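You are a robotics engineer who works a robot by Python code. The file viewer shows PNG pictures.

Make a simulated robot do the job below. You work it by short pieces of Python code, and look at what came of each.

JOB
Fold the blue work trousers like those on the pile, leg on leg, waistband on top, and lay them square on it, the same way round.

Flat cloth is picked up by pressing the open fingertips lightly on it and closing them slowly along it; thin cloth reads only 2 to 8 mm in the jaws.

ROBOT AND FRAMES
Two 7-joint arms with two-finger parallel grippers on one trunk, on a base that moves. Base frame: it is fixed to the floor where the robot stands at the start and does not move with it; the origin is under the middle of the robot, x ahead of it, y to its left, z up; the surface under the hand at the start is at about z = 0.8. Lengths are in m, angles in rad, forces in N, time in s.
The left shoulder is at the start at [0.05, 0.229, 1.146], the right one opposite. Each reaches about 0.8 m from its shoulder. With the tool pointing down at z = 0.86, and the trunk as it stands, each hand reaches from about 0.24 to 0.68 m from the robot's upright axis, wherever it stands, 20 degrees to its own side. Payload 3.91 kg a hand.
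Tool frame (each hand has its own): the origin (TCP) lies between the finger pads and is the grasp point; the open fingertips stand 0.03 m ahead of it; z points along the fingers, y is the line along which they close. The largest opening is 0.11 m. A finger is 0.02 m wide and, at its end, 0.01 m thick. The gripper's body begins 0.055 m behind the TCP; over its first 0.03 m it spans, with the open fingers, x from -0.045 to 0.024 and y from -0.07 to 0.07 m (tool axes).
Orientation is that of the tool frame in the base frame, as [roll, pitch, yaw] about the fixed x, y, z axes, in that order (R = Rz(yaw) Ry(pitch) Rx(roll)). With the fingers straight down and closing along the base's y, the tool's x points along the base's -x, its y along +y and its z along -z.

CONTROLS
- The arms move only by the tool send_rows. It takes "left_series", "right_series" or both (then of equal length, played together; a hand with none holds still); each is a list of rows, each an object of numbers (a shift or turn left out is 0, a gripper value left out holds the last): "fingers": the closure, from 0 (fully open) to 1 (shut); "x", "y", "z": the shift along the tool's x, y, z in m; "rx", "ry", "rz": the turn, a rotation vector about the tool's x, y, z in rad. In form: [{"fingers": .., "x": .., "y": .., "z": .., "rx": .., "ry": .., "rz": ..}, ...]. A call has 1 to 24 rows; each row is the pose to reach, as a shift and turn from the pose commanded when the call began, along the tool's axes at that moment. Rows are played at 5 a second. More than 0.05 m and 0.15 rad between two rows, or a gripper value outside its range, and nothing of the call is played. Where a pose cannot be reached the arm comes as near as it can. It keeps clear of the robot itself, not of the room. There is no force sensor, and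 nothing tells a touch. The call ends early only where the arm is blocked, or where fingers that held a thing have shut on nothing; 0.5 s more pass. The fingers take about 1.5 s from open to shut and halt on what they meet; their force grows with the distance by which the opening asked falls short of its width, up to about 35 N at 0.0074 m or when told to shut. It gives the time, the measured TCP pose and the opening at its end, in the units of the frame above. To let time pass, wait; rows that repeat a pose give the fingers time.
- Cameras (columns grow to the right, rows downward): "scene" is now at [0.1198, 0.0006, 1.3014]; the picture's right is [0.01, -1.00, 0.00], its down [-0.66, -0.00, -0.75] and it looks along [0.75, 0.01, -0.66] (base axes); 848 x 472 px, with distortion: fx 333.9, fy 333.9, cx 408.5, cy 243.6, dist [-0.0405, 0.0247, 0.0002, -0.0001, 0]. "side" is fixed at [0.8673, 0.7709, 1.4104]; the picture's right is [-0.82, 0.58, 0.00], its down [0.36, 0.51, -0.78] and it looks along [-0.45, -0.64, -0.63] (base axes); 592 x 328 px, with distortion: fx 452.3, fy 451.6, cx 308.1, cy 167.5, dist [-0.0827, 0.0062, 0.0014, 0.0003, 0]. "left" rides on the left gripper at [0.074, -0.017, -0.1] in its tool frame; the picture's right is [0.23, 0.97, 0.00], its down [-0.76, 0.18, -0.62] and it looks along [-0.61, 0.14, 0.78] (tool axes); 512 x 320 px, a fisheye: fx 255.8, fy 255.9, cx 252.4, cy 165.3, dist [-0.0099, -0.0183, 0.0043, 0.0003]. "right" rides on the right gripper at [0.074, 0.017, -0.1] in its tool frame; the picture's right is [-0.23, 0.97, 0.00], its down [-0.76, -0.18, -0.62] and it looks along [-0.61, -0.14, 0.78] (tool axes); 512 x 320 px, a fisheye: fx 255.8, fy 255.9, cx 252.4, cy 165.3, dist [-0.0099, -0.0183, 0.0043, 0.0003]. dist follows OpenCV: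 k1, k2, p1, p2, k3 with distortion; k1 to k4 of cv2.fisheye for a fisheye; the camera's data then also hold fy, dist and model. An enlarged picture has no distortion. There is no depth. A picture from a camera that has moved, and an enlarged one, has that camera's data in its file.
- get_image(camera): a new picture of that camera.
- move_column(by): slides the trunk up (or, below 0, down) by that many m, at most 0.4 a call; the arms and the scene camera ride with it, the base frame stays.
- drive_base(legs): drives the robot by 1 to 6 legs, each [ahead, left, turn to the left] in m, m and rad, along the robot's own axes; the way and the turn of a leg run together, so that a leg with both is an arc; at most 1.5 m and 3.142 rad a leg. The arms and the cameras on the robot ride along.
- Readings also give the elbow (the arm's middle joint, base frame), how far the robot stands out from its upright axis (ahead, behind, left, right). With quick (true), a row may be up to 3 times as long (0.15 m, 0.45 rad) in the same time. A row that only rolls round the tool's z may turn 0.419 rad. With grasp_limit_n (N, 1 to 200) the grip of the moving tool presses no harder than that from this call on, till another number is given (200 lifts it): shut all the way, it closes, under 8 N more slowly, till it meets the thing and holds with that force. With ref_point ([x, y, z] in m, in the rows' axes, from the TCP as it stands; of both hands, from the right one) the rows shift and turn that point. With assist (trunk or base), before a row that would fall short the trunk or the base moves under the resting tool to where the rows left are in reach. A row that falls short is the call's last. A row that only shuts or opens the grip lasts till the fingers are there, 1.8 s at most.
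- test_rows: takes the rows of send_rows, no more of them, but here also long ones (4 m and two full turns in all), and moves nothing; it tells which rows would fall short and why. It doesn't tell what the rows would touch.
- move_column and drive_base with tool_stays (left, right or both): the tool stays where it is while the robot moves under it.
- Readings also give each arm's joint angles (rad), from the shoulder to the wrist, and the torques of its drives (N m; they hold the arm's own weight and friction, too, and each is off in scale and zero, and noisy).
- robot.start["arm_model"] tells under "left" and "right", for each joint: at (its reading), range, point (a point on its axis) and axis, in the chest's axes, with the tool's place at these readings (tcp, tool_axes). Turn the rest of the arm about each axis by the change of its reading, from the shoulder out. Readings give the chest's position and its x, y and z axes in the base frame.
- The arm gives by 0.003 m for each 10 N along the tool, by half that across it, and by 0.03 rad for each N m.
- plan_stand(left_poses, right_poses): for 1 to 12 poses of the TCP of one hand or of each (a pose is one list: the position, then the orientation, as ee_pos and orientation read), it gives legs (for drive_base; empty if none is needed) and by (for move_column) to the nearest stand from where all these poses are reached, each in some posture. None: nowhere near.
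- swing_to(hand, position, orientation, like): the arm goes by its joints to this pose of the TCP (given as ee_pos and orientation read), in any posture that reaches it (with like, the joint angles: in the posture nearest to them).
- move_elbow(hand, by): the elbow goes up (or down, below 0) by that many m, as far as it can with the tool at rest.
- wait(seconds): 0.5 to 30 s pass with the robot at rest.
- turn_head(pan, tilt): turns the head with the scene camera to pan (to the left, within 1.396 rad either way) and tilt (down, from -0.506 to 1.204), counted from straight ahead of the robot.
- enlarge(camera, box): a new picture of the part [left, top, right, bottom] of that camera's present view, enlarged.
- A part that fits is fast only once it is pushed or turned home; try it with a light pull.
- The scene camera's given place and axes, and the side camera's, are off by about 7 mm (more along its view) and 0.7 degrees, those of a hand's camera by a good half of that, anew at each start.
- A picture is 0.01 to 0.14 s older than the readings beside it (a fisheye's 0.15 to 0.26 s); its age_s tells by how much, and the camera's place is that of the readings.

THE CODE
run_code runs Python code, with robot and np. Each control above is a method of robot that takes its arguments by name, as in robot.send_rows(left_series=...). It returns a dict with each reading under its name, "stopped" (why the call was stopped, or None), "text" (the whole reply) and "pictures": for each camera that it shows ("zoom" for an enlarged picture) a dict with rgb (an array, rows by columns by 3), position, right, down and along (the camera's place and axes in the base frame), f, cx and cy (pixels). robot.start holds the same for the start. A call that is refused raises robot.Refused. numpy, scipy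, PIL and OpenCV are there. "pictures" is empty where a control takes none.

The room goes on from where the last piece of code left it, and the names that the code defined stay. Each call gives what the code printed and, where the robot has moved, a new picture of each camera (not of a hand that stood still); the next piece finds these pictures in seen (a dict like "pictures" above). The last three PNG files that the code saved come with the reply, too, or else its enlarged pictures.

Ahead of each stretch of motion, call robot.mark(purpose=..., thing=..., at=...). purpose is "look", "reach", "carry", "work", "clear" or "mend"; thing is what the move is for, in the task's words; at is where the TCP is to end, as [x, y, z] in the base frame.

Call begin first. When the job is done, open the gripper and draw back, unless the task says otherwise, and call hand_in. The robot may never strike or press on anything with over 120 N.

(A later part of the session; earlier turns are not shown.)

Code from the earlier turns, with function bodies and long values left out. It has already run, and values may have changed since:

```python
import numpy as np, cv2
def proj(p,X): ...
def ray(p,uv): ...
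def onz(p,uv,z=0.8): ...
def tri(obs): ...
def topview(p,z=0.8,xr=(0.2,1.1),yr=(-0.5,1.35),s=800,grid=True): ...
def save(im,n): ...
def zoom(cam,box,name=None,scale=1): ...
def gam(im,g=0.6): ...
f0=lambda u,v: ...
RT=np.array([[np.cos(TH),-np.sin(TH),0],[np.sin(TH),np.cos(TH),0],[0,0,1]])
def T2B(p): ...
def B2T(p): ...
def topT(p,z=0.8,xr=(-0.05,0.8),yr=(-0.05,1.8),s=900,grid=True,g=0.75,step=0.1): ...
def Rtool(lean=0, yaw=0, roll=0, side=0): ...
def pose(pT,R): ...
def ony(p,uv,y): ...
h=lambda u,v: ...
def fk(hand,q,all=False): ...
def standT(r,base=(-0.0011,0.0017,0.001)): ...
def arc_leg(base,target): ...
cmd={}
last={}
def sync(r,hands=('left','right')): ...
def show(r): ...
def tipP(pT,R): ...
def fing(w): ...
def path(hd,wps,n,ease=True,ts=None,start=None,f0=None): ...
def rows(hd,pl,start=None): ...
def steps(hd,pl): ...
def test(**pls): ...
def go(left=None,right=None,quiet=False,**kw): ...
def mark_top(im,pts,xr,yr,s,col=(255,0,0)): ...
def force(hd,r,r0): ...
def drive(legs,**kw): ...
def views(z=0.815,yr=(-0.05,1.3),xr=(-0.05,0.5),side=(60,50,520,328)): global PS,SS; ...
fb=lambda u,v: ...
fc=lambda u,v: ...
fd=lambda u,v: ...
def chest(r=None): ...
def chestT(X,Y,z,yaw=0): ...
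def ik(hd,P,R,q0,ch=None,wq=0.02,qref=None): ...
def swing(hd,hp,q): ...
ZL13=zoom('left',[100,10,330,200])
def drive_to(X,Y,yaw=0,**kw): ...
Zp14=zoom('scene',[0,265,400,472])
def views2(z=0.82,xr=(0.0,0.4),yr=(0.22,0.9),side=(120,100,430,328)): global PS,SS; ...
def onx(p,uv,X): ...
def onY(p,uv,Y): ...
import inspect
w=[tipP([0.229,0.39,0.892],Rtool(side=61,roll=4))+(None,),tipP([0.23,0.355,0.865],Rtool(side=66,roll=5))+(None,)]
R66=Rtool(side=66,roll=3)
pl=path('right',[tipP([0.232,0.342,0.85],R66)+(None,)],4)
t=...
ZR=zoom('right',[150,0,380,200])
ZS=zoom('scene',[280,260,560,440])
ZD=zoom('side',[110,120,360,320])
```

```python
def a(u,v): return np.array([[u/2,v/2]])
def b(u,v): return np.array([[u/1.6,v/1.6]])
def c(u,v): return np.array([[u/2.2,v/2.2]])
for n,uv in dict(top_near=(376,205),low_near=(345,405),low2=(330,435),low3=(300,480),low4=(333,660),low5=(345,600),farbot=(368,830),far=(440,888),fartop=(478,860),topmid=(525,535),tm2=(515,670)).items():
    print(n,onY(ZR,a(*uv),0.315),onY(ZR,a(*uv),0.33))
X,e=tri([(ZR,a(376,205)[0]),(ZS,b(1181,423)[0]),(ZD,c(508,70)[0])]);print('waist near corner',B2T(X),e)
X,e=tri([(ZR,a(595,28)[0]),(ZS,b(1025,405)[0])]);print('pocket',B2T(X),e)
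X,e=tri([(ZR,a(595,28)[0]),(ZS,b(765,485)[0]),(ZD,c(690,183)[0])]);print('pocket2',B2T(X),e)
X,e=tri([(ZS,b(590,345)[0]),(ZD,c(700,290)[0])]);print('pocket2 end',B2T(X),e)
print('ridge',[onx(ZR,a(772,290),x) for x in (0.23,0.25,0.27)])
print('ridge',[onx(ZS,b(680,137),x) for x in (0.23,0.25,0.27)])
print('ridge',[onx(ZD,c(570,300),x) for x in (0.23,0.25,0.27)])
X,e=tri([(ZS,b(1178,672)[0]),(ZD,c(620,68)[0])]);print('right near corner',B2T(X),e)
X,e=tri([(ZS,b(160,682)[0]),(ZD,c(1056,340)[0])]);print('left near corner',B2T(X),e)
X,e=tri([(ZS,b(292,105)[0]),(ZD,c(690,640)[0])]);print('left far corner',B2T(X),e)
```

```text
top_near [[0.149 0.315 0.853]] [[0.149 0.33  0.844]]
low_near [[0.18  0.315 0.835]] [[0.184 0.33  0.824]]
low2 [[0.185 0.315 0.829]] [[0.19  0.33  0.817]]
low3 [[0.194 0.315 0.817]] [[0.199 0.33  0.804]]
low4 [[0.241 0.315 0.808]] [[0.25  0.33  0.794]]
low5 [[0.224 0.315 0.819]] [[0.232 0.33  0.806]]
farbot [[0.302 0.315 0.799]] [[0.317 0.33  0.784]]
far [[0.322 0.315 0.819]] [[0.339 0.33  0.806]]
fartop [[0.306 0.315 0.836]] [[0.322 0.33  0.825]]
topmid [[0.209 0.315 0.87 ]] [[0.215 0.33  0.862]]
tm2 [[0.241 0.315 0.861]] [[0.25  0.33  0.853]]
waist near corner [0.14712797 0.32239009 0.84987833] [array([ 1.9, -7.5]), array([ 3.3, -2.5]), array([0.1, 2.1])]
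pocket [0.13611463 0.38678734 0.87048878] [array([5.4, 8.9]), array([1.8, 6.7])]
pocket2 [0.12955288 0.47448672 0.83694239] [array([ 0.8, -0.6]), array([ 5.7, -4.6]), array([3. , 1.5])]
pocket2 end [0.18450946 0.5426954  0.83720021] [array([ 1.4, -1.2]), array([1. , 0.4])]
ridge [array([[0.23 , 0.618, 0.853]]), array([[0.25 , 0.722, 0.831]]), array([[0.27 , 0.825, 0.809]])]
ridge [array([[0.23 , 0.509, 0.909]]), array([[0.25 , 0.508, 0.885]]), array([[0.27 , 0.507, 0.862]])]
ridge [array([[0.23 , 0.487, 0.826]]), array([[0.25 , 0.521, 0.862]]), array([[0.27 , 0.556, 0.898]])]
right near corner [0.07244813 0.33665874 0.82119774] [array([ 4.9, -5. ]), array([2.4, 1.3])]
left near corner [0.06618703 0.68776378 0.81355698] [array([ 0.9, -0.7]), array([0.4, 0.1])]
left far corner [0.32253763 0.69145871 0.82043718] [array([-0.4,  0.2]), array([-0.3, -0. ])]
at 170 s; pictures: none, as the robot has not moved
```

```python
for k,v in list(globals().items()):
    if isinstance(v,dict) and 'rgb' in v: print(k,v['rgb'].shape,B2T(v['position']).round(2),(np.array(v['along'])@RT).round(2))
import os; print(sorted(os.listdir('.')))
```

```text
p (472, 848, 3) [-0.12  0.52  1.32] [ 0.75  0.01 -0.66]
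P1 (472, 848, 3) [-0.34  0.51  1.31] [ 0.68  0.41 -0.6 ]
P0 (472, 848, 3) [-0.33  0.44  1.3 ] [ 0.74 -0.15 -0.66]
S0 (328, 592, 3) [0.55 1.04 1.41] [-0.57 -0.53 -0.63]
L0 (320, 512, 3) [-0.11  0.8   1.17] [ 0.63  0.02 -0.78]
R0 (320, 512, 3) [-0.11  0.44  1.13] [ 0.57 -0.25 -0.78]
z (475, 848, 3) [-0.34  0.51  1.31] [ 0.68  0.41 -0.6 ]
Z1 (475, 848, 3) [-0.34  0.51  1.31] [ 0.68  0.41 -0.6 ]
Za (475, 848, 3) [-0.34  0.51  1.31] [ 0.68  0.41 -0.6 ]
Zb (475, 848, 3) [-0.34  0.51  1.31] [ 0.68  0.41 -0.6 ]
Zc (475, 848, 3) [-0.34  0.51  1.31] [ 0.68  0.41 -0.6 ]
Zs1 (328, 592, 3) [0.55 1.04 1.41] [-0.57 -0.53 -0.63]
Zs2 (328, 592, 3) [0.55 1.04 1.41] [-0.57 -0.53 -0.63]
zc (475, 848, 3) [-0.34  0.51  1.31] [ 0.68  0.41 -0.6 ]
ZL (512, 512, 3) [-0.11  0.8   1.17] [ 0.63  0.02 -0.78]
Zr (328, 592, 3) [0.55 1.04 1.41] [-0.57 -0.53 -0.63]
q (328, 592, 3) [0.55 1.04 1.41] [-0.57 -0.53 -0.63]
P2 (472, 848, 3) [-0.02  0.59  1.3 ] [ 0.75  0.   -0.66]
L2 (320, 512, 3) [0.12 0.98 1.17] [ 0.61  0.15 -0.78]
R2 (320, 512, 3) [0.2  0.63 1.13] [ 0.61 -0.13 -0.78]
S2 (328, 592, 3) [0.55 1.04 1.41] [-0.57 -0.53 -0.63]
ZL2 (512, 512, 3) [0.12 0.98 1.17] [ 0.61  0.15 -0.78]
P3 (472, 848, 3) [-0.02  0.59  1.2 ] [ 0.75  0.   -0.66]
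L3 (320, 512, 3) [0.12 0.98 1.07] [ 0.61  0.15 -0.78]
R3 (320, 512, 3) [0.2  0.63 1.03] [ 0.61 -0.13 -0.78]
S3 (328, 592, 3) [0.55 1.04 1.41] [-0.57 -0.53 -0.63]
P4 (472, 848, 3) [-0.02  0.59  1.2 ] [ 0.75  0.   -0.66]
L4 (320, 512, 3) [0.43 0.98 0.9 ] [ 0.95  0.14 -0.3 ]
R4 (320, 512, 3) [0.45 0.19 0.89] [ 0.94 -0.24 -0.24]
S4 (328, 592, 3) [0.55 1.04 1.41] [-0.57 -0.53 -0.63]
d (512, 512, 3) [-0.06  0.17  0.86] [ 0.95 -0.14  0.27]
P5 (472, 848, 3) [-0.02  0.59  1.2 ] [ 0.75  0.   -0.66]
S5 (328, 592, 3) [0.55 1.04 1.41] [-0.57 -0.53 -0.63]
P6 (472, 848, 3) [-0.17  0.59  1.2 ] [ 0.75  0.   -0.66]
S6 (328, 592, 3) [0.55 1.04 1.41] [-0.57 -0.53 -0.63]
P7 (472, 848, 3) [-0.17  0.59  1.2 ] [ 0.75  0.   -0.66]
S7 (328, 592, 3) [0.55 1.04 1.41] [-0.57 -0.53 -0.63]
P8 (472, 848, 3) [-0.17  0.59  1.2 ] [ 0.75  0.   -0.66]
S8 (328, 592, 3) [0.55 1.04 1.41] [-0.57 -0.53 -0.63]
PS (472, 848, 3) [-0.12  0.52  1.32] [ 0.75  0.01 -0.66]
SS (328, 592, 3) [0.55 1.04 1.41] [-0.57 -0.53 -0.63]
P9 (472, 848, 3) [-0.17  0.59  1.2 ] [ 0.75  0.   -0.66]
S9 (328, 592, 3) [0.55 1.04 1.41] [-0.57 -0.53 -0.63]
Z9a (475, 848, 3) [-0.17  0.59  1.2 ] [ 0.75  0.   -0.66]
Z9b (475, 848, 3) [-0.17  0.59  1.2 ] [ 0.75  0.   -0.66]
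Z9c (328, 592, 3) [0.55 1.04 1.41] [-0.57 -0.53 -0.63]
L10 (320, 512, 3) [0.19 0.69 1.05] [ 0.62  0.06 -0.78]
R10 (320, 512, 3) [0.16 0.31 1.05] [ 0.61 -0.14 -0.78]
P10 (472, 848, 3) [-0.17  0.59  1.32] [ 0.75  0.   -0.66]
S10 (328, 592, 3) [0.55 1.04 1.41] [-0.57 -0.53 -0.63]
ZR10 (512, 512, 3) [0.16 0.31 1.05] [ 0.61 -0.14 -0.78]
ZL10 (512, 512, 3) [0.19 0.69 1.05] [ 0.62  0.06 -0.78]
R11 (320, 512, 3) [0.07 0.3  1.05] [ 0.6  -0.14 -0.78]
L11 (320, 512, 3) [-0.    0.79  1.06] [ 0.61  0.12 -0.78]
P11 (472, 848, 3) [-0.17  0.59  1.32] [ 0.75  0.   -0.66]
S11 (328, 592, 3) [0.55 1.04 1.41] [-0.57 -0.53 -0.63]
Zr11 (512, 512, 3) [0.07 0.3  1.05] [ 0.6  -0.14 -0.78]
Zs11 (328, 592, 3) [0.55 1.04 1.41] [-0.57 -0.53 -0.63]
Zl11 (512, 512, 3) [-0.    0.79  1.06] [ 0.61  0.12 -0.78]
Zr12 (512, 512, 3) [0.06 0.06 1.04] [ 0.62  0.08 -0.78]
Zp12 (475, 848, 3) [-0.17  0.59  1.32] [ 0.75  0.   -0.66]
Zs12 (328, 592, 3) [0.55 1.04 1.41] [-0.57 -0.53 -0.63]
L13 (320, 512, 3) [0.01 0.97 1.13] [ 0.61  0.14 -0.78]
P13 (472, 848, 3) [-0.17  0.59  1.32] [ 0.75  0.   -0.66]
ZL13 (512, 512, 3) [0.01 0.97 1.13] [ 0.61  0.14 -0.78]
ZP13 (475, 848, 3) [-0.17  0.59  1.32] [ 0.75  0.   -0.66]
ZL13b (512, 512, 3) [0.01 0.97 1.13] [ 0.61  0.14 -0.78]
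P14 (472, 848, 3) [-0.09  0.96  1.32] [ 0.75  0.01 -0.66]
L14 (320, 512, 3) [0.09 1.34 1.13] [ 0.61  0.15 -0.78]
S14 (328, 592, 3) [0.55 1.04 1.41] [-0.57 -0.53 -0.63]
Zp14 (475, 848, 3) [-0.09  0.96  1.32] [ 0.75  0.01 -0.66]
P15 (472, 848, 3) [-0.09  0.96  1.32] [ 0.75  0.01 -0.66]
R16 (320, 512, 3) [0.17 1.08 1.01] [ 0.61 -0.21 -0.76]
Zr16 (512, 512, 3) [0.17 1.08 1.01] [ 0.61 -0.21 -0.76]
Zl17 (512, 512, 3) [0.09 1.34 1.13] [ 0.61  0.15 -0.78]
ZR (512, 512, 3) [0.14 0.16 0.95] [ 0.61  0.62 -0.49]
ZS (475, 848, 3) [-0.12  0.52  1.32] [ 0.75  0.01 -0.66]
ZD (328, 592, 3) [0.55 1.04 1.41] [-0.57 -0.53 -0.63]
['.link', '.mark', '.new', '.shown', 'a.png', 'b.png', 'c.png', 'now.json', 'p0.png', 'pics', 'printed.txt', 'r.png', 's1.png', 's2.png', 'start_left.png', 'start_right.png', 'start_scene.png', 'start_side.png', 't1.png', 't2.png', 'z.png', 'z2.png', 'z3.png', 'za.png', 'zb.png', 'zc.png', 'zl.png']
at 170 s; pictures: none, as the robot has not moved
```

```python
A=topT(Zp14,0.875,xr=(-0.02,0.36),yr=(1.05,1.55),s=1900,step=0.05)
Bm=topT(ZS,0.835,xr=(0.0,0.38),yr=(0.25,0.75),s=1900,step=0.05)
save(np.vstack([A,Bm[:,:A.shape[1]]]),'t1.png')
save(cv2.resize(gam(Zp14['rgb'],0.6),None,fx=1.5,fy=1.5),'a.png')
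save(cv2.resize(gam(ZL13['rgb'],0.6),None,fx=1.8,fy=1.8),'b.png')
```

```text
at 170 s; pictures: t1.png, a.png, b.png
```

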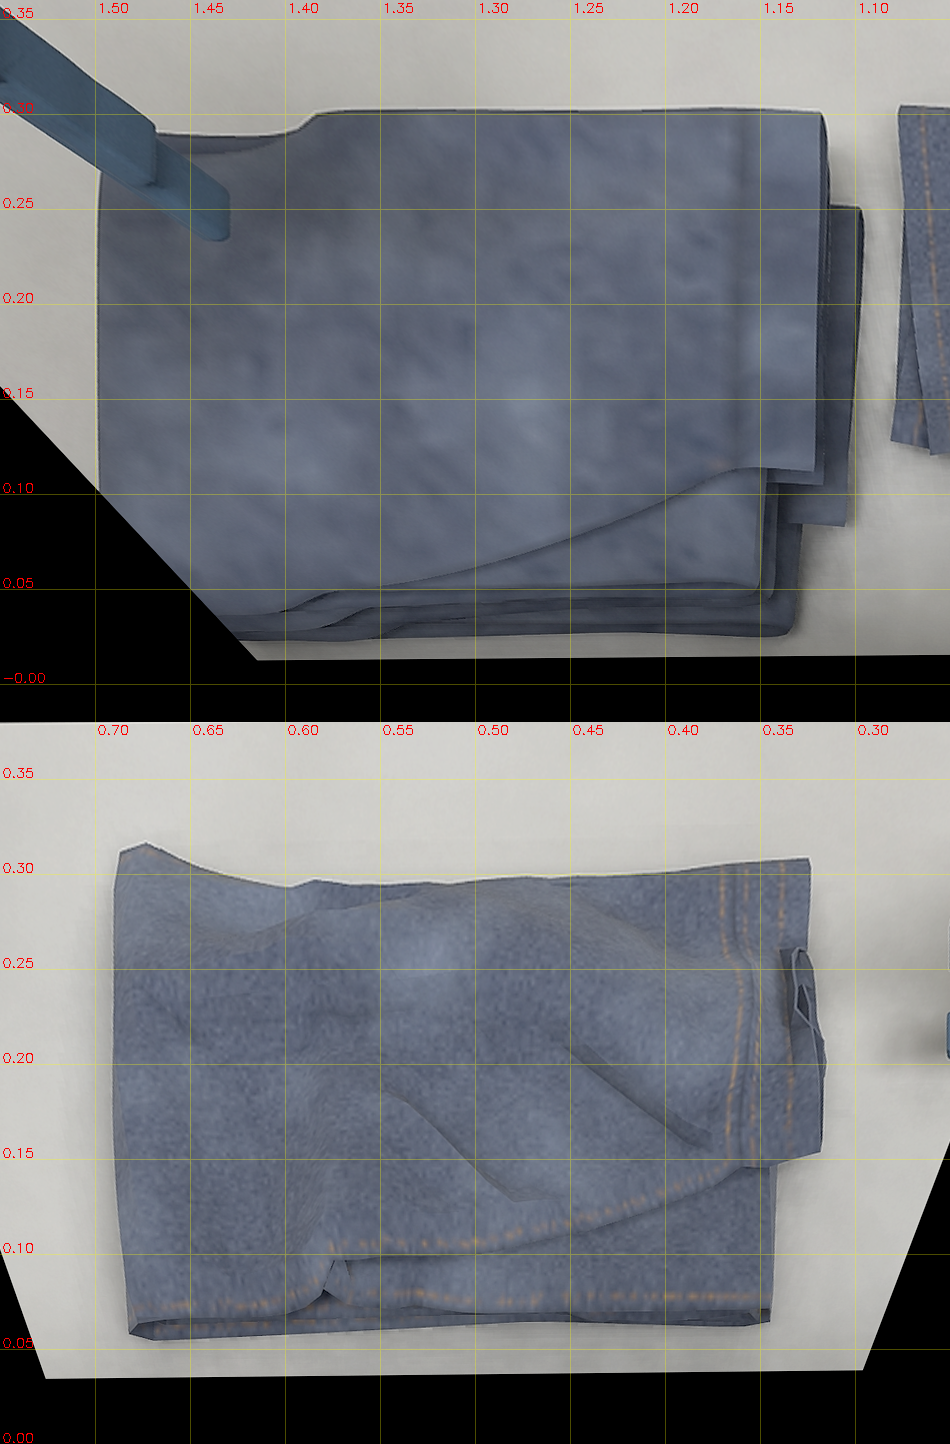

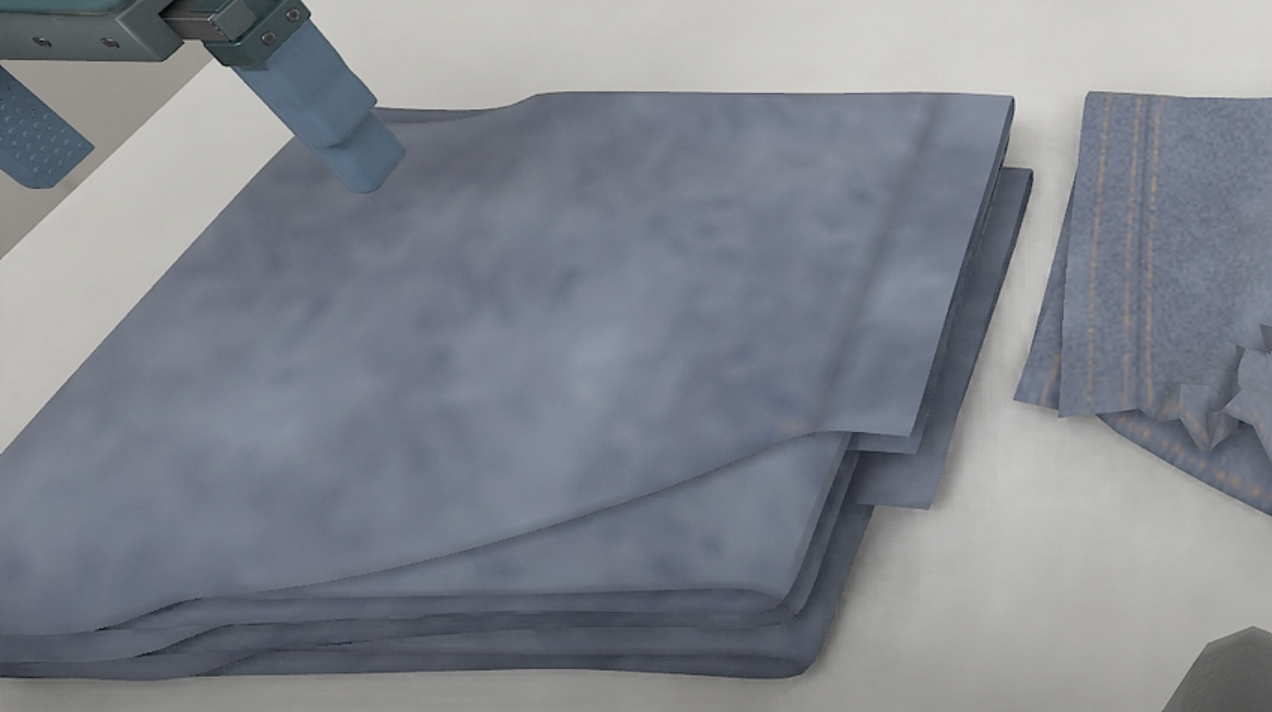

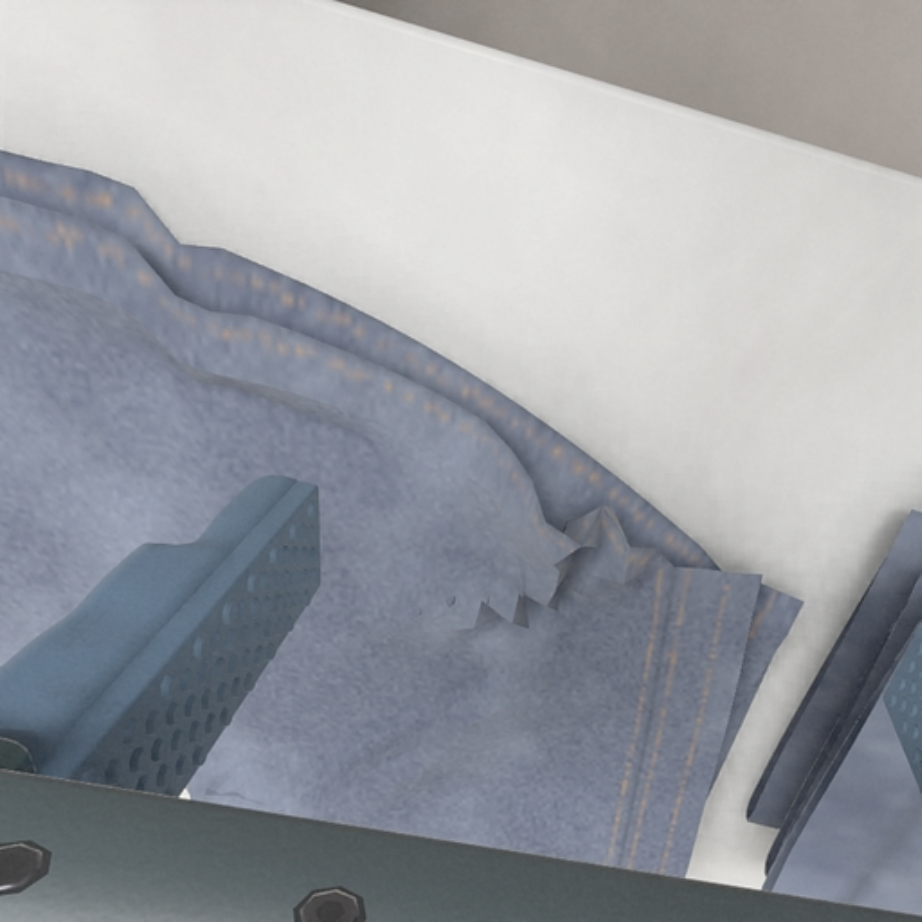

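```python
def lowP(pT,R,w,sgn=-1):
    """TCP pose such that the inner tip corner of the finger on the sgn*y side is at pT"""
    return (T2B(pT)-R.apply([0,sgn*w/2,0.03]),R)
R66=Rtool(side=66)
hp=lowP([0.255,0.285,0.818],R66,0.075)
robot.mark(purpose='mend',thing='tucked-under waist corner of the blue work trousers',at=list(map(float,hp[0])))
pl=path('right',[hp+(fing(0.075),)],5)
t=test(right=pl)
if 'every row' in t['text']:
    r=go(right=pl)
    ZR2=zoom('right',[130,0,380,250]); save(cv2.resize(gam(ZR2['rgb'],0.6),None,fx=2,fy=2,interpolation=cv2.INTER_CUBIC),'a.png')
    print(B2T(ZR2['position']))
```

```text
{'right': (np.float64(0.0151), 0.018)}
every row is in reach
t 172.0 stopped None base T [-0.239  0.524] 0.73 chest z 1.1673
  left tcp [0.1271 0.9295 1.0299] tip [0.1272 0.9296 0.9999] w 0.11 elbow [-0.139  1.059  1.167] q [1.463, 1.449, -1.279, 1.979, 1.627, -1.744, 0.525] tau [6.83, 0.64, 5.45, -0.25, 0.04, 0.02, 0.01]
  right tcp [0.255 0.273 0.864] tip [0.2548 0.3003 0.8517] w 0.0754 elbow [-0.028  0.064  1.035] q [0.826, 0.906, -1.084, 1.147, 2.426, -1.286, -0.194] tau [12.01, 5.28, 6.1, 2.11, 0.95, -0.08, 0.08]
  err right [-0.   0.1 -0.5] rot [0.003 0.005 0.003]
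[0.1822079  0.18897696 0.921     ]
at 172 s; pictures: scene, right, side, a.png
```

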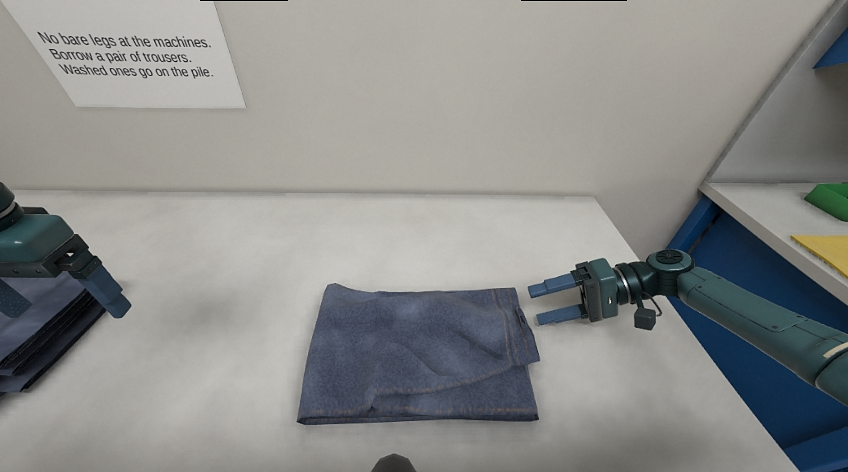

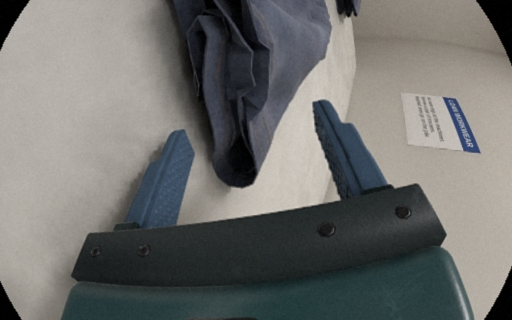

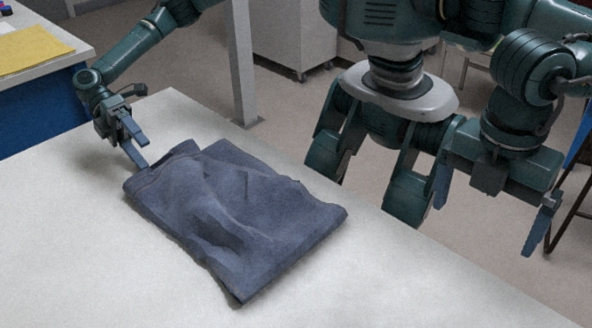

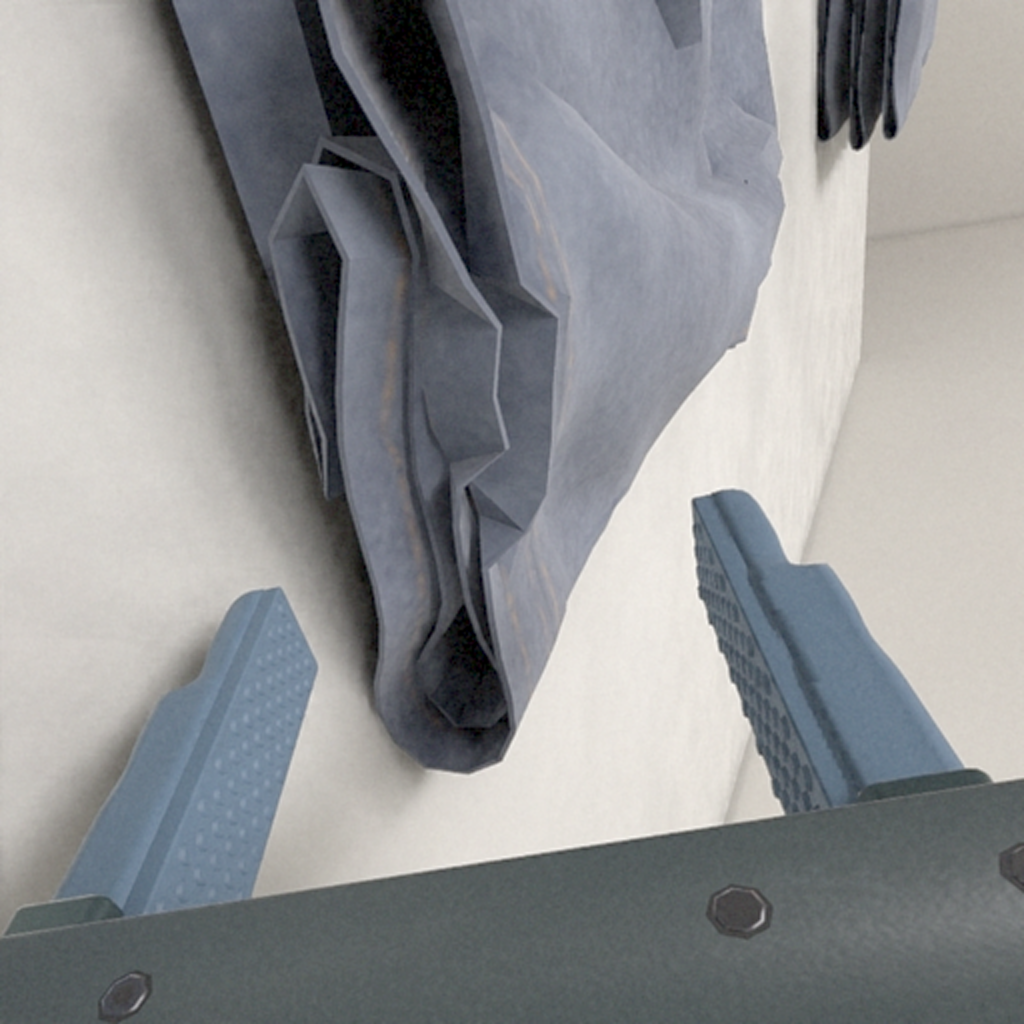

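```python
prs=dict(s4_nose_top=((330,432),(306,166)),s4_nose_bot=((300,476),(273,240)),s4_k=((355,500),(345,258)),tuck_tip=((333,665),(328,497)),s3_nose=((345,403),(322,142)),s3_b=((375,397),(378,138)),s3_c=((400,445),(400,178)),s1=((525,535),(557,318)),s2=((478,545),(499,328)),s2b=((480,630),(506,447)),far=((470,882),(502,762)),farb=((366,830),(376,700)),s1c=((466,722),(490,572)))
for n,(u,v) in prs.items():
    X,e=tri([(ZR,a(*u)[0]),(ZR2,a(*v)[0])]);print(n,B2T(X).round(4),e)
for v in [(340,400),(345,480),(360,540),(375,600),(381,660)]:
    print(v,onY(ZR2,a(*v),0.312),onY(ZR2,a(*v),0.318))
for v in [(415,300),(410,420),(425,520),(438,600)]:
    print('s3',v,onY(ZR2,a(*v),0.325),onY(ZR2,a(*v),0.335))
print('finger',onY(ZR2,a(277,588),0.285),onY(ZR2,a(318,668),0.285))
# table-ray check of the right fold's lower outline
print([B2T(onz(ZR2,a(*v),0.81))[0].round(3) for v in [(175,0),(222,140),(270,275)]])
```

```text
s4_nose_top [0.1859 0.3191 0.8258] [array([-0.3,  0. ]), array([ 0.4, -0.1])]
s4_nose_bot [0.1951 0.3203 0.8127] [array([-0.1,  0. ]), array([ 0.2, -0.1])]
s4_k [0.1994 0.3151 0.8303] [array([0.1, 0. ]), array([-0.1, -0.1])]
tuck_tip [0.2435 0.3165 0.806 ] [array([-0.4,  0.1]), array([ 0.5, -0.2])]
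s3_nose [0.1836 0.3318 0.8218] [array([-1.1,  0.1]), array([ 1.4, -0.2])]
s3_b [0.185  0.3385 0.8274] [array([2.3, 0.2]), array([-2.9, -0.3])]
s3_c [0.1908 0.3221 0.8408] [array([-0.,  0.]), array([ 0. , -0.1])]
s1 [0.2207 0.3435 0.8548] [array([-0.7, -0.2]), array([0.8, 0.2])]
s2 [0.2186 0.3336 0.8471] [array([-0.9, -0.2]), array([1.1, 0.1])]
s2b [0.2433 0.337  0.8406] [array([-0.3, -0.1]), array([0.3, 0. ])]
far [0.3481 0.3427 0.8099] [array([0.4, 0.6]), array([-0.4, -0.7])]
farb [0.2899 0.3031 0.8089] [array([-0.7,  0.3]), array([ 0.8, -0.4])]
s1c [0.2825 0.3493 0.8205] [array([-0.2, -0.1]), array([0.3, 0. ])]
(340, 400) [[0.222 0.312 0.822]] [[0.224 0.318 0.817]]
(345, 480) [[0.238 0.312 0.816]] [[0.24  0.318 0.811]]
(360, 540) [[0.252 0.312 0.814]] [[0.255 0.318 0.809]]
(375, 600) [[0.267 0.312 0.812]] [[0.271 0.318 0.806]]
(381, 660) [[0.285 0.312 0.806]] [[0.29  0.318 0.801]]
s3 (415, 300) [[0.21  0.325 0.836]] [[0.212 0.335 0.829]]
s3 (410, 420) [[0.231 0.325 0.827]] [[0.235 0.335 0.82 ]]
s3 (425, 520) [[0.254 0.325 0.823]] [[0.259 0.335 0.815]]
s3 (438, 600) [[0.275 0.325 0.819]] [[0.282 0.335 0.812]]
finger [[0.247 0.285 0.814]] [[0.266 0.285 0.815]]
[array([0.161, 0.321, 0.81 ]), array([0.179, 0.32 , 0.81 ]), array([0.2  , 0.319, 0.81 ])]
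at 172 s; pictures: none, as the robot has not moved
```

```python
r0=dict(last)
Rv=Rtool()
wl=[tipP([0.22,0.72,0.96],Rv)+(fing(0.07),),tipP([0.30,0.53,0.885],Rv)+(fing(0.04),),tipP([0.305,0.51,0.816],Rv)+(fing(0.04),)]
pll=path('left',wl,20)
pr1=path('right',[lowP([0.255,0.297,0.8085],R66,0.075)+(None,)],8)
pr2=path('right',[lowP([0.255,0.326,0.8085],R66,0.075)+(None,)],12,start=pr1[-1][:2])
t=test(left=pll,right=pr1+pr2)
if 'every row' in t['text']:
    robot.mark(purpose='mend',thing='tucked-under waist corner of the blue work trousers',at=list(map(float,pr2[-1][0])))
    r=go(left=pll,right=pr1+pr2)
    print(force('right',r,r0))
    Z=zoom('right',[130,0,380,250]); save(cv2.resize(gam(Z['rgb'],0.6),None,fx=2,fy=2,interpolation=cv2.INTER_CUBIC),'a.png')
```

```text
{'left': (np.float64(0.0388), 0.001), 'right': (np.float64(0.0032), 0.0)}
every row is in reach
t 176.5 stopped None base T [-0.239  0.524] 0.73 chest z 1.166
  left tcp [0.3054 0.5099 0.8464] tip [0.3055 0.51   0.8164] w 0.0403 elbow [0.106 0.73  1.079] q [1.281, -0.023, -1.501, 0.88, 1.293, -1.445, 0.899] tau [14.3, -2.0, 3.92, 1.59, 0.0, 0.08, 0.0]
  right tcp [0.2549 0.3122 0.8552] tip [0.255  0.3396 0.8429] w 0.0752 elbow [-0.023  0.072  1.026] q [0.817, 0.869, -1.105, 1.216, 2.402, -1.182, -0.152] tau [10.57, 2.01, 5.3, 2.93, 0.76, -0.15, 0.02]
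  err left [ 0.4 -0.1  0.4] rot [-0.004 -0.003 -0.001]
  err right [-0.1 -1.7  0.2] rot [ 0.003 -0.002  0.003]
[ 1.   5.9 -3.5]
at 177 s; pictures: scene, right, left, side, a.png
```

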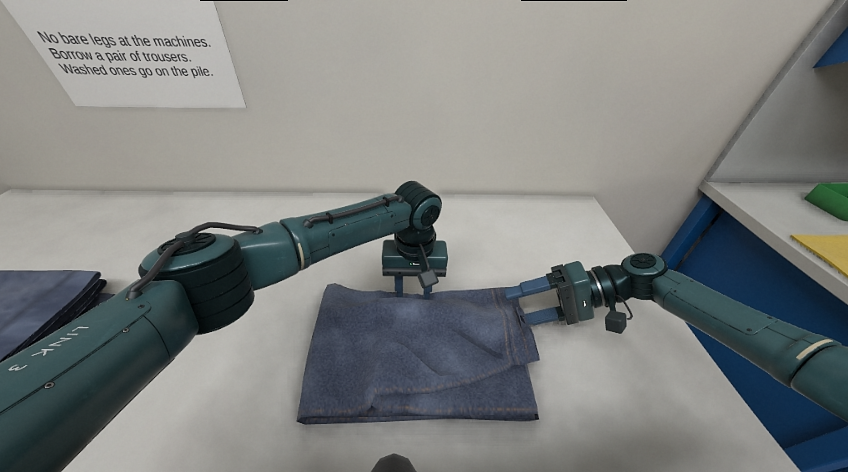

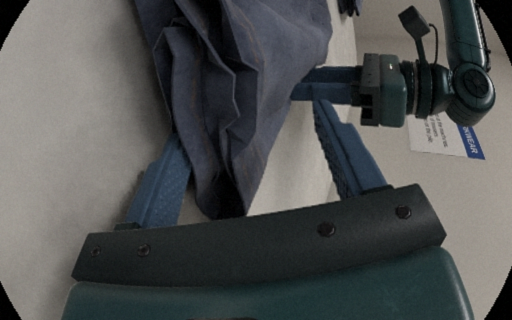

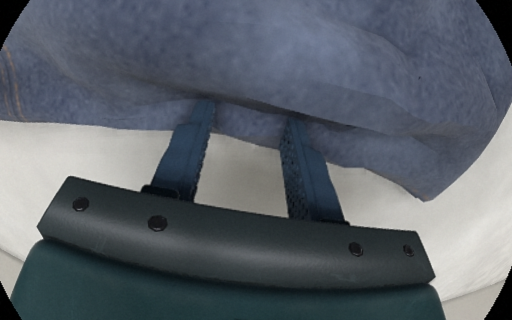

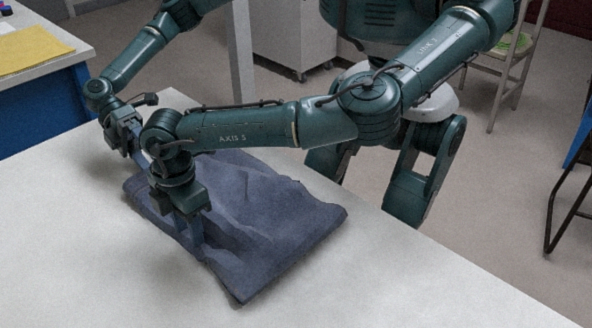

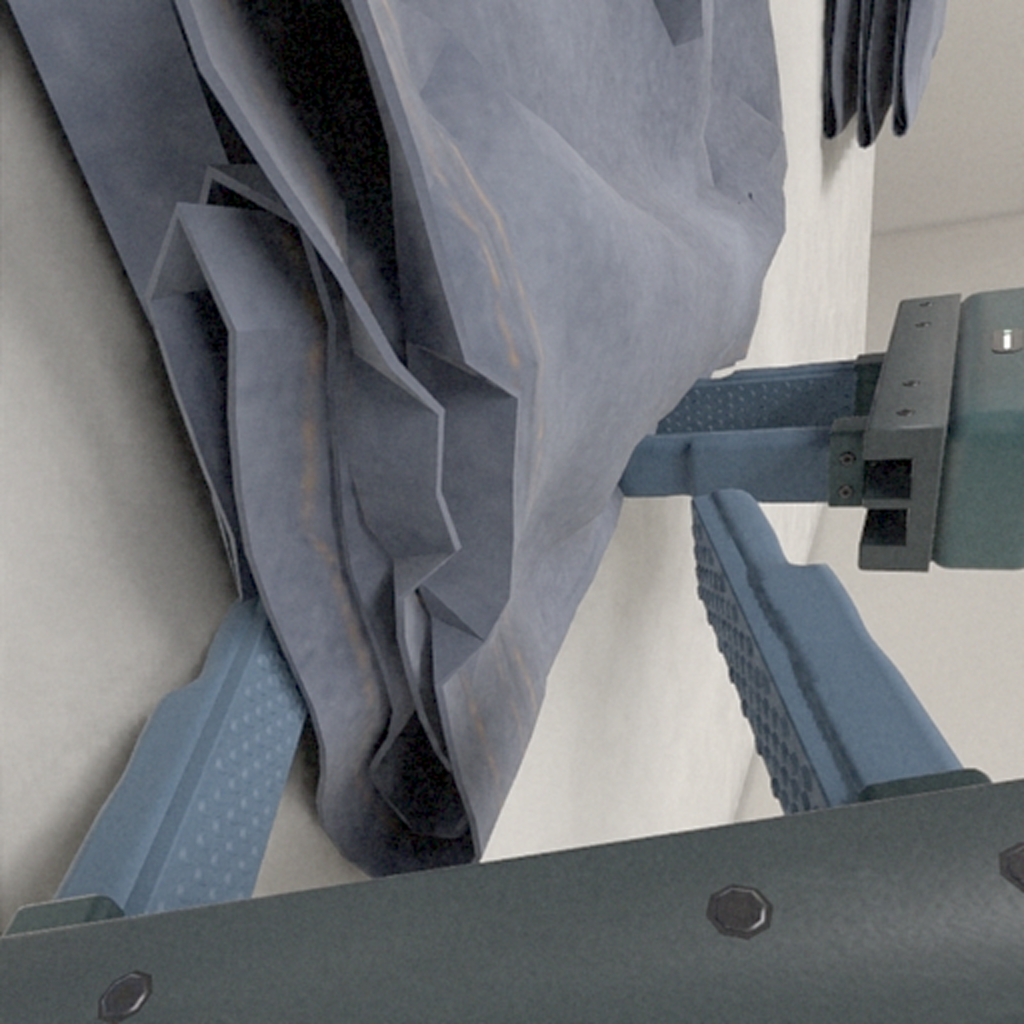

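```python
w=[lowP([0.256,0.334,0.811],R66,0.075)+(None,),lowP([0.256,0.340,0.828],R66,0.075)+(None,),lowP([0.256,0.352,0.841],R66,0.075)+(None,)]
pr=path('right',w,8)
pll=path('left',[tipP([0.305,0.51,0.811],Rv)+(None,)],8)
t=test(left=pll,right=pr)
if 'every row' in t['text']:
    r=go(left=pll,right=pr)
    Z=zoom('right',[130,0,380,250]); save(cv2.resize(gam(Z['rgb'],0.6),None,fx=2,fy=2,interpolation=cv2.INTER_CUBIC),'a.png')
```

```text
{'left': (np.float64(0.0008), 0.0), 'right': (np.float64(0.008), 0.0)}
every row is in reach
t 178.5 stopped None base T [-0.239  0.524] 0.73 chest z 1.166
  left tcp [0.305  0.5096 0.8434] tip [0.3051 0.5097 0.8134] w 0.0403 elbow [0.104 0.729 1.077] q [1.276, -0.026, -1.501, 0.874, 1.29, -1.44, 0.897] tau [13.04, -2.15, 3.53, 0.91, -0.01, 0.16, 0.0]
  right tcp [0.2554 0.3396 0.8881] tip [0.2553 0.367  0.8759] w 0.0756 elbow [-0.02   0.069  1.034] q [0.852, 0.883, -1.1, 1.339, 2.37, -1.124, -0.03] tau [12.78, 2.56, 6.55, 2.67, 1.03, 0.07, 0.08]
  err left [-0.  -0.4  2.4] rot [-0.004 -0.003 -0.001]
  err right [-0.6 -0.3  0.6] rot [0.001 0.002 0.003]
at 179 s; pictures: scene, right, left, side, a.png
```

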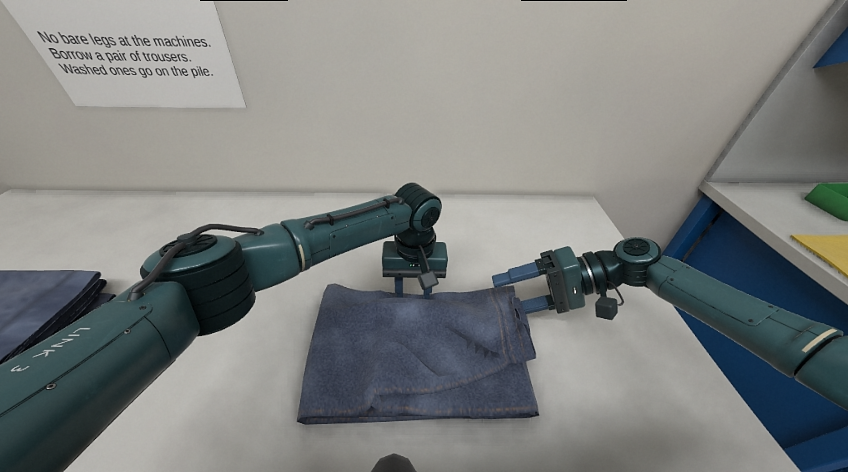

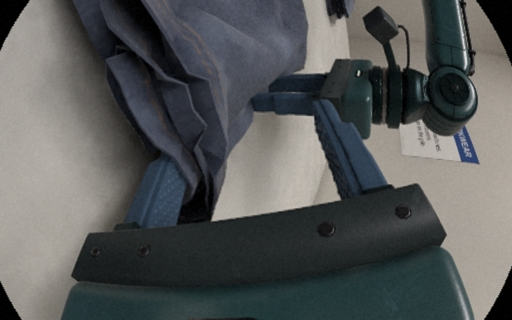

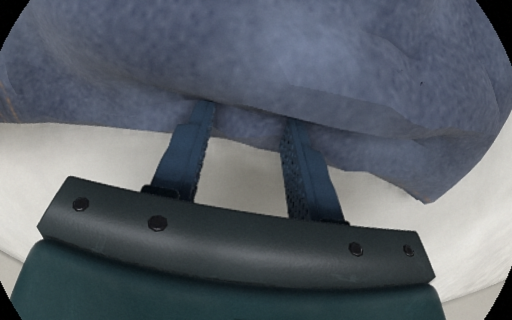

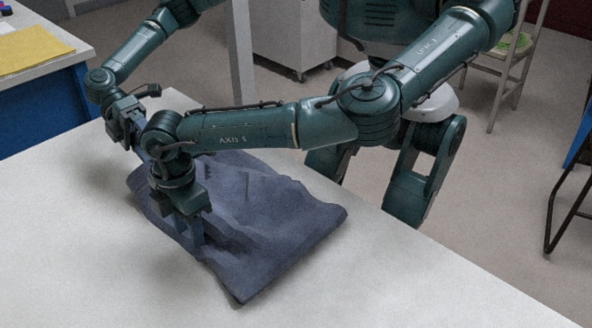

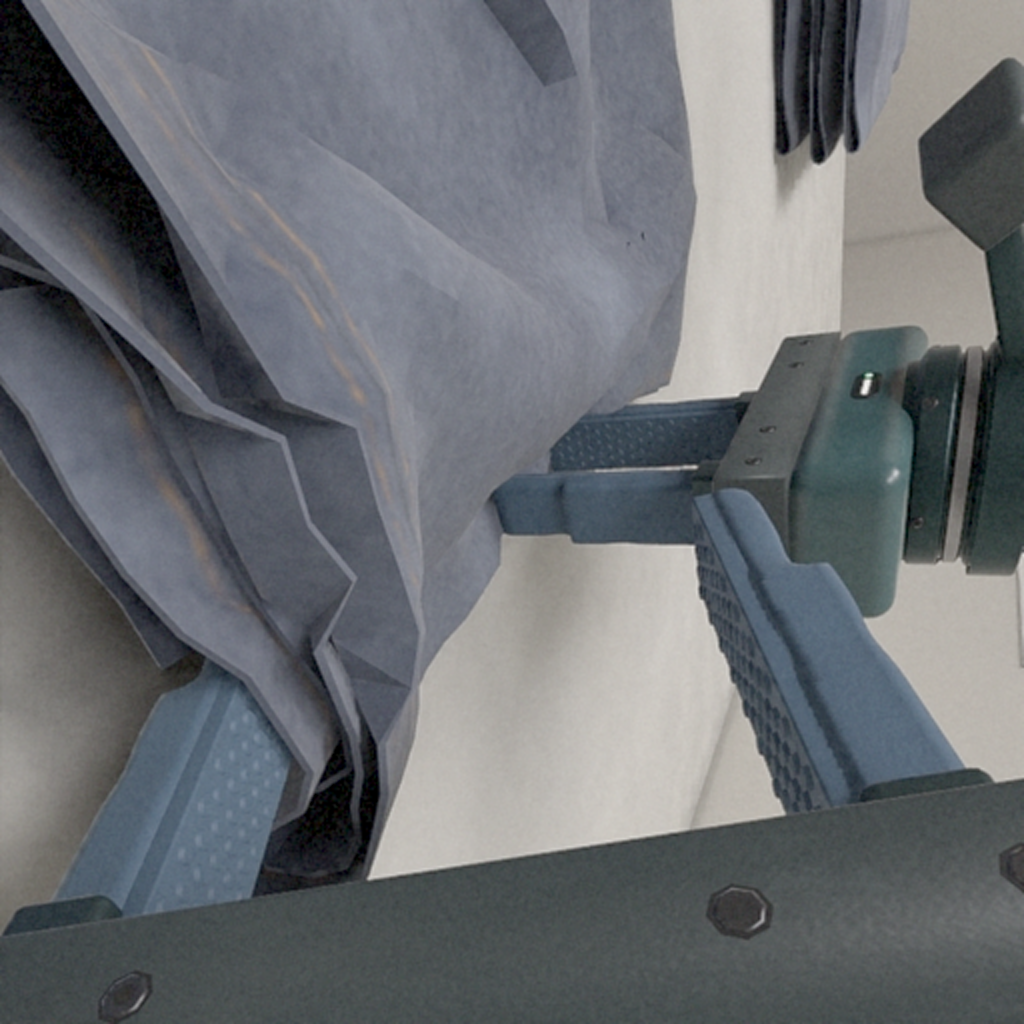

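```python
w=[lowP([0.228,0.370,0.843],R66,0.075)+(None,),lowP([0.195,0.382,0.842],R66,0.075)+(None,),lowP([0.16,0.383,0.838],R66,0.075)+(None,)]
pr=path('right',w,10)
t=test(right=pr)
if 'every row' in t['text']:
    r=go(right=pr)
    Z=zoom('right',[60,0,330,270]); save(cv2.resize(gam(Z['rgb'],0.6),None,fx=2,fy=2,interpolation=cv2.INTER_CUBIC),'a.png')
    ZS=zoom('scene',[280,260,560,440]); save(cv2.resize(gam(ZS['rgb'],0.6),None,fx=1.6,fy=1.6,interpolation=cv2.INTER_CUBIC),'b.png')
```

```text
{'right': (np.float64(0.0138), 0.0)}
every row is in reach
t 184.8 stopped None base T [-0.239  0.524] 0.73 chest z 1.1668
  left tcp [0.3048 0.5092 0.8431] tip [0.3049 0.5092 0.8131] w 0.0403 elbow [0.104 0.728 1.078] q [1.274, -0.026, -1.501, 0.871, 1.29, -1.44, 0.895] tau [13.56, -1.36, 3.29, 1.04, -0.15, 0.06, 0.04]
  right tcp [0.1601 0.3705 0.8851] tip [0.1602 0.3979 0.8729] w 0.0754 elbow [-0.076  0.031  1.048] q [0.688, 1.084, -1.122, 1.782, 2.354, -0.85, 0.017] tau [8.18, 4.83, 5.45, 2.94, 0.73, -0.27, 0.16]
  err right [ 0.1 -0.3  0.6] rot [ 0.    -0.003  0.001]
at 185 s; pictures: scene, right, side, a.png, b.png
```

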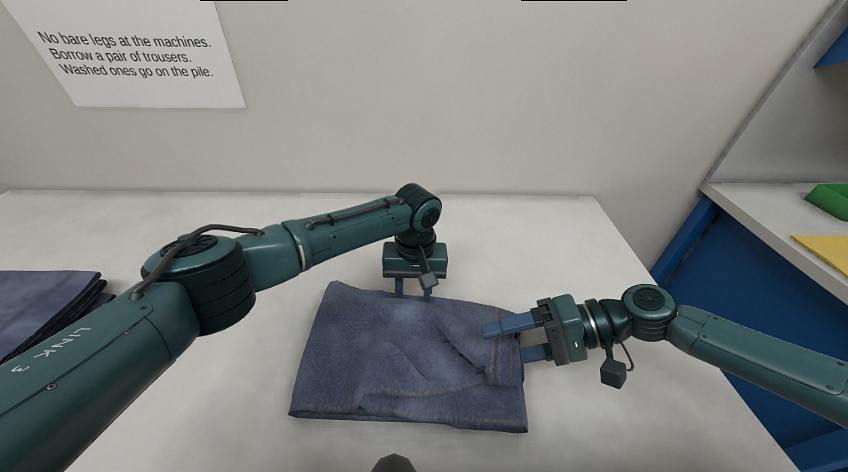

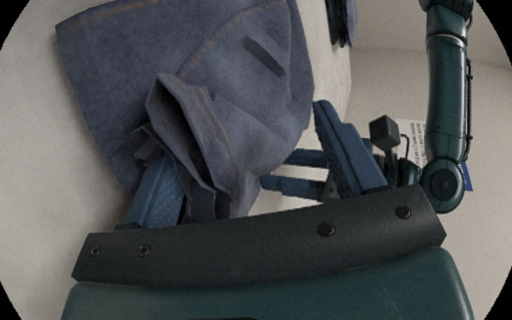

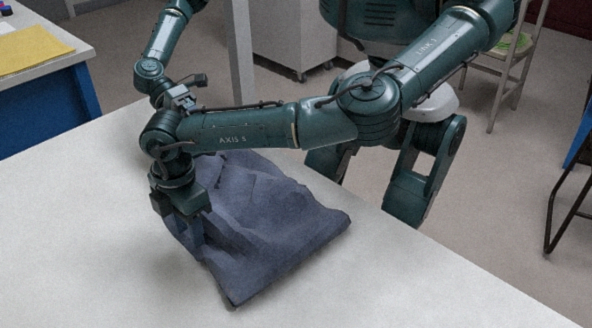

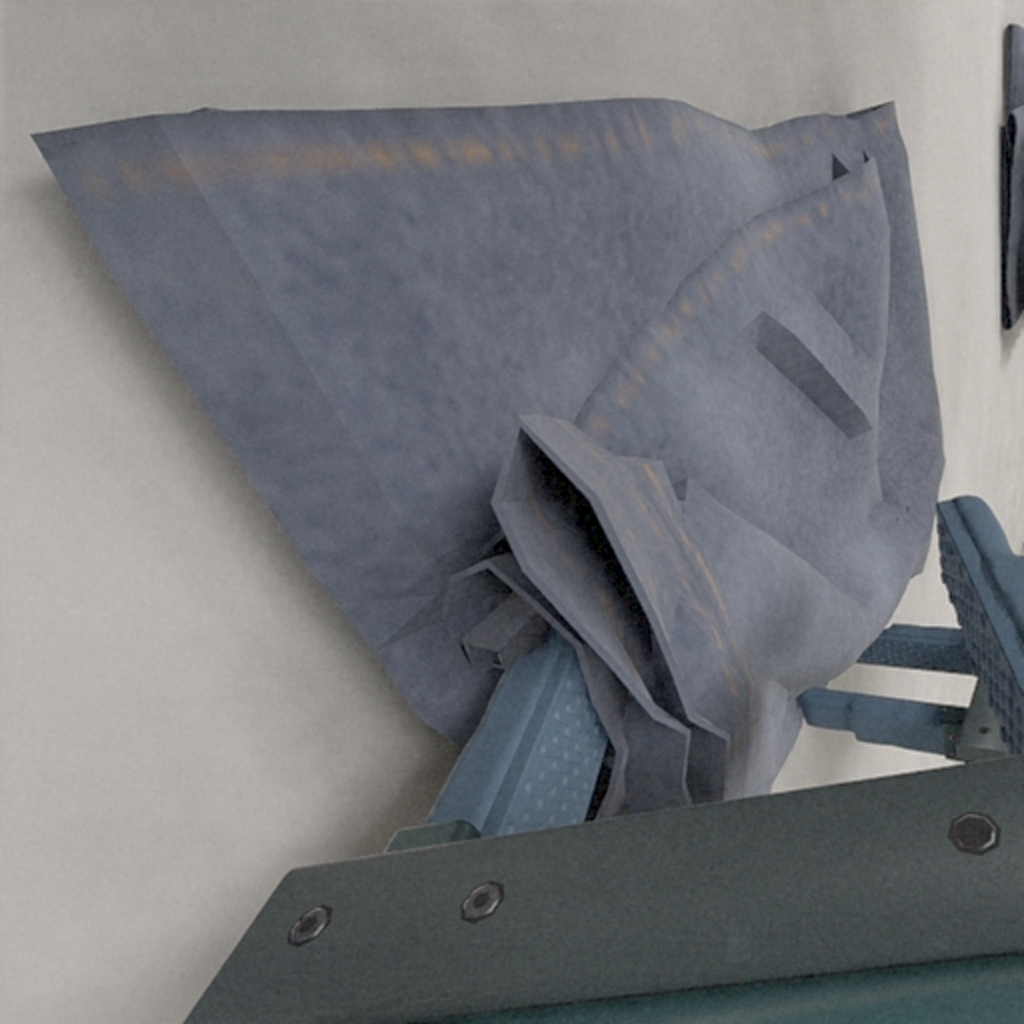

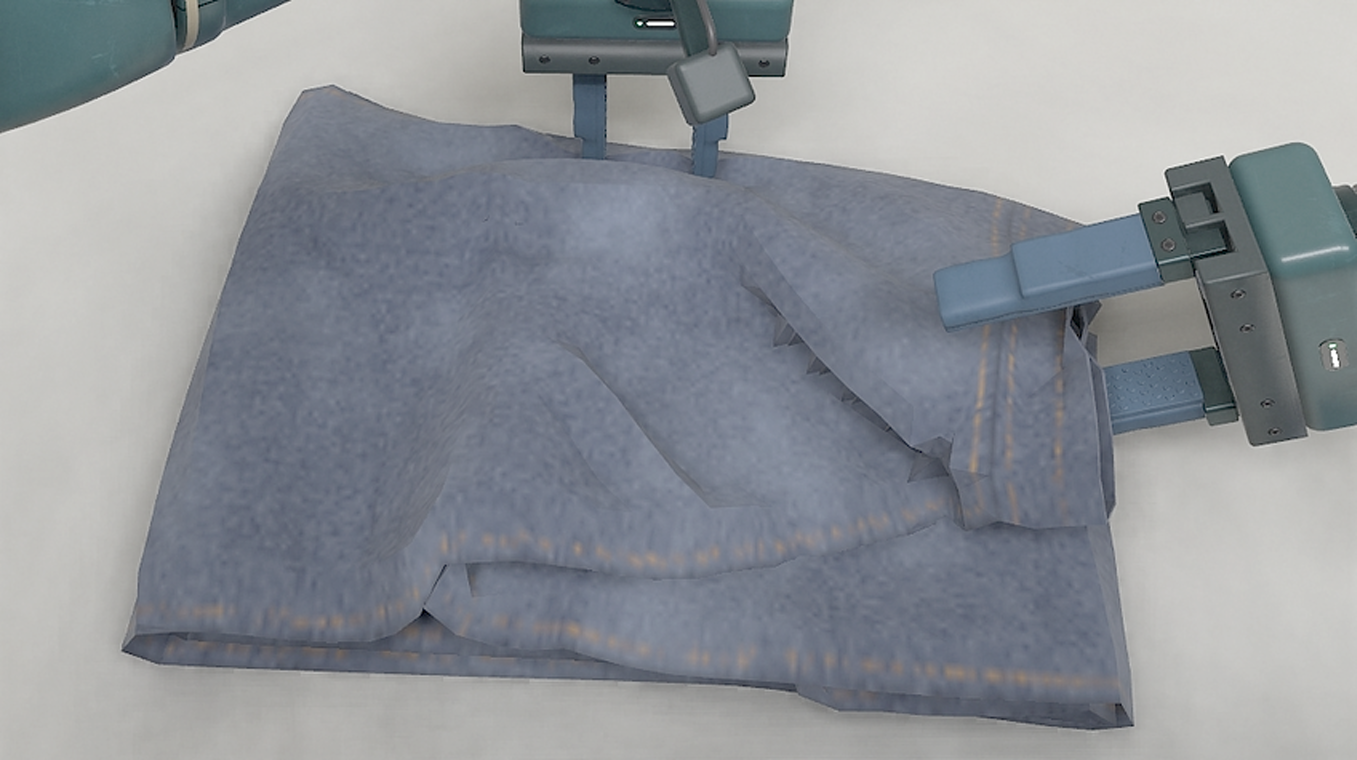

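```python
Z=zoom('right',[105,100,225,220]); save(cv2.resize(gam(Z['rgb'],0.5),None,fx=2,fy=2,interpolation=cv2.INTER_CUBIC),'a.png')
Z2=zoom('scene',[470,320,550,400]); save(cv2.resize(gam(Z2['rgb'],0.5),None,fx=1.5,fy=1.5,interpolation=cv2.INTER_CUBIC),'b.png')
L=robot.get_image(camera='left')['pictures']['left']
save(np.vstack([topT(ZS,0.825,xr=(0.0,0.38),yr=(0.25,0.75),s=1900,step=0.05)]),'t1.png')
```

```text
at 185 s; pictures: a.png, b.png, t1.png
```

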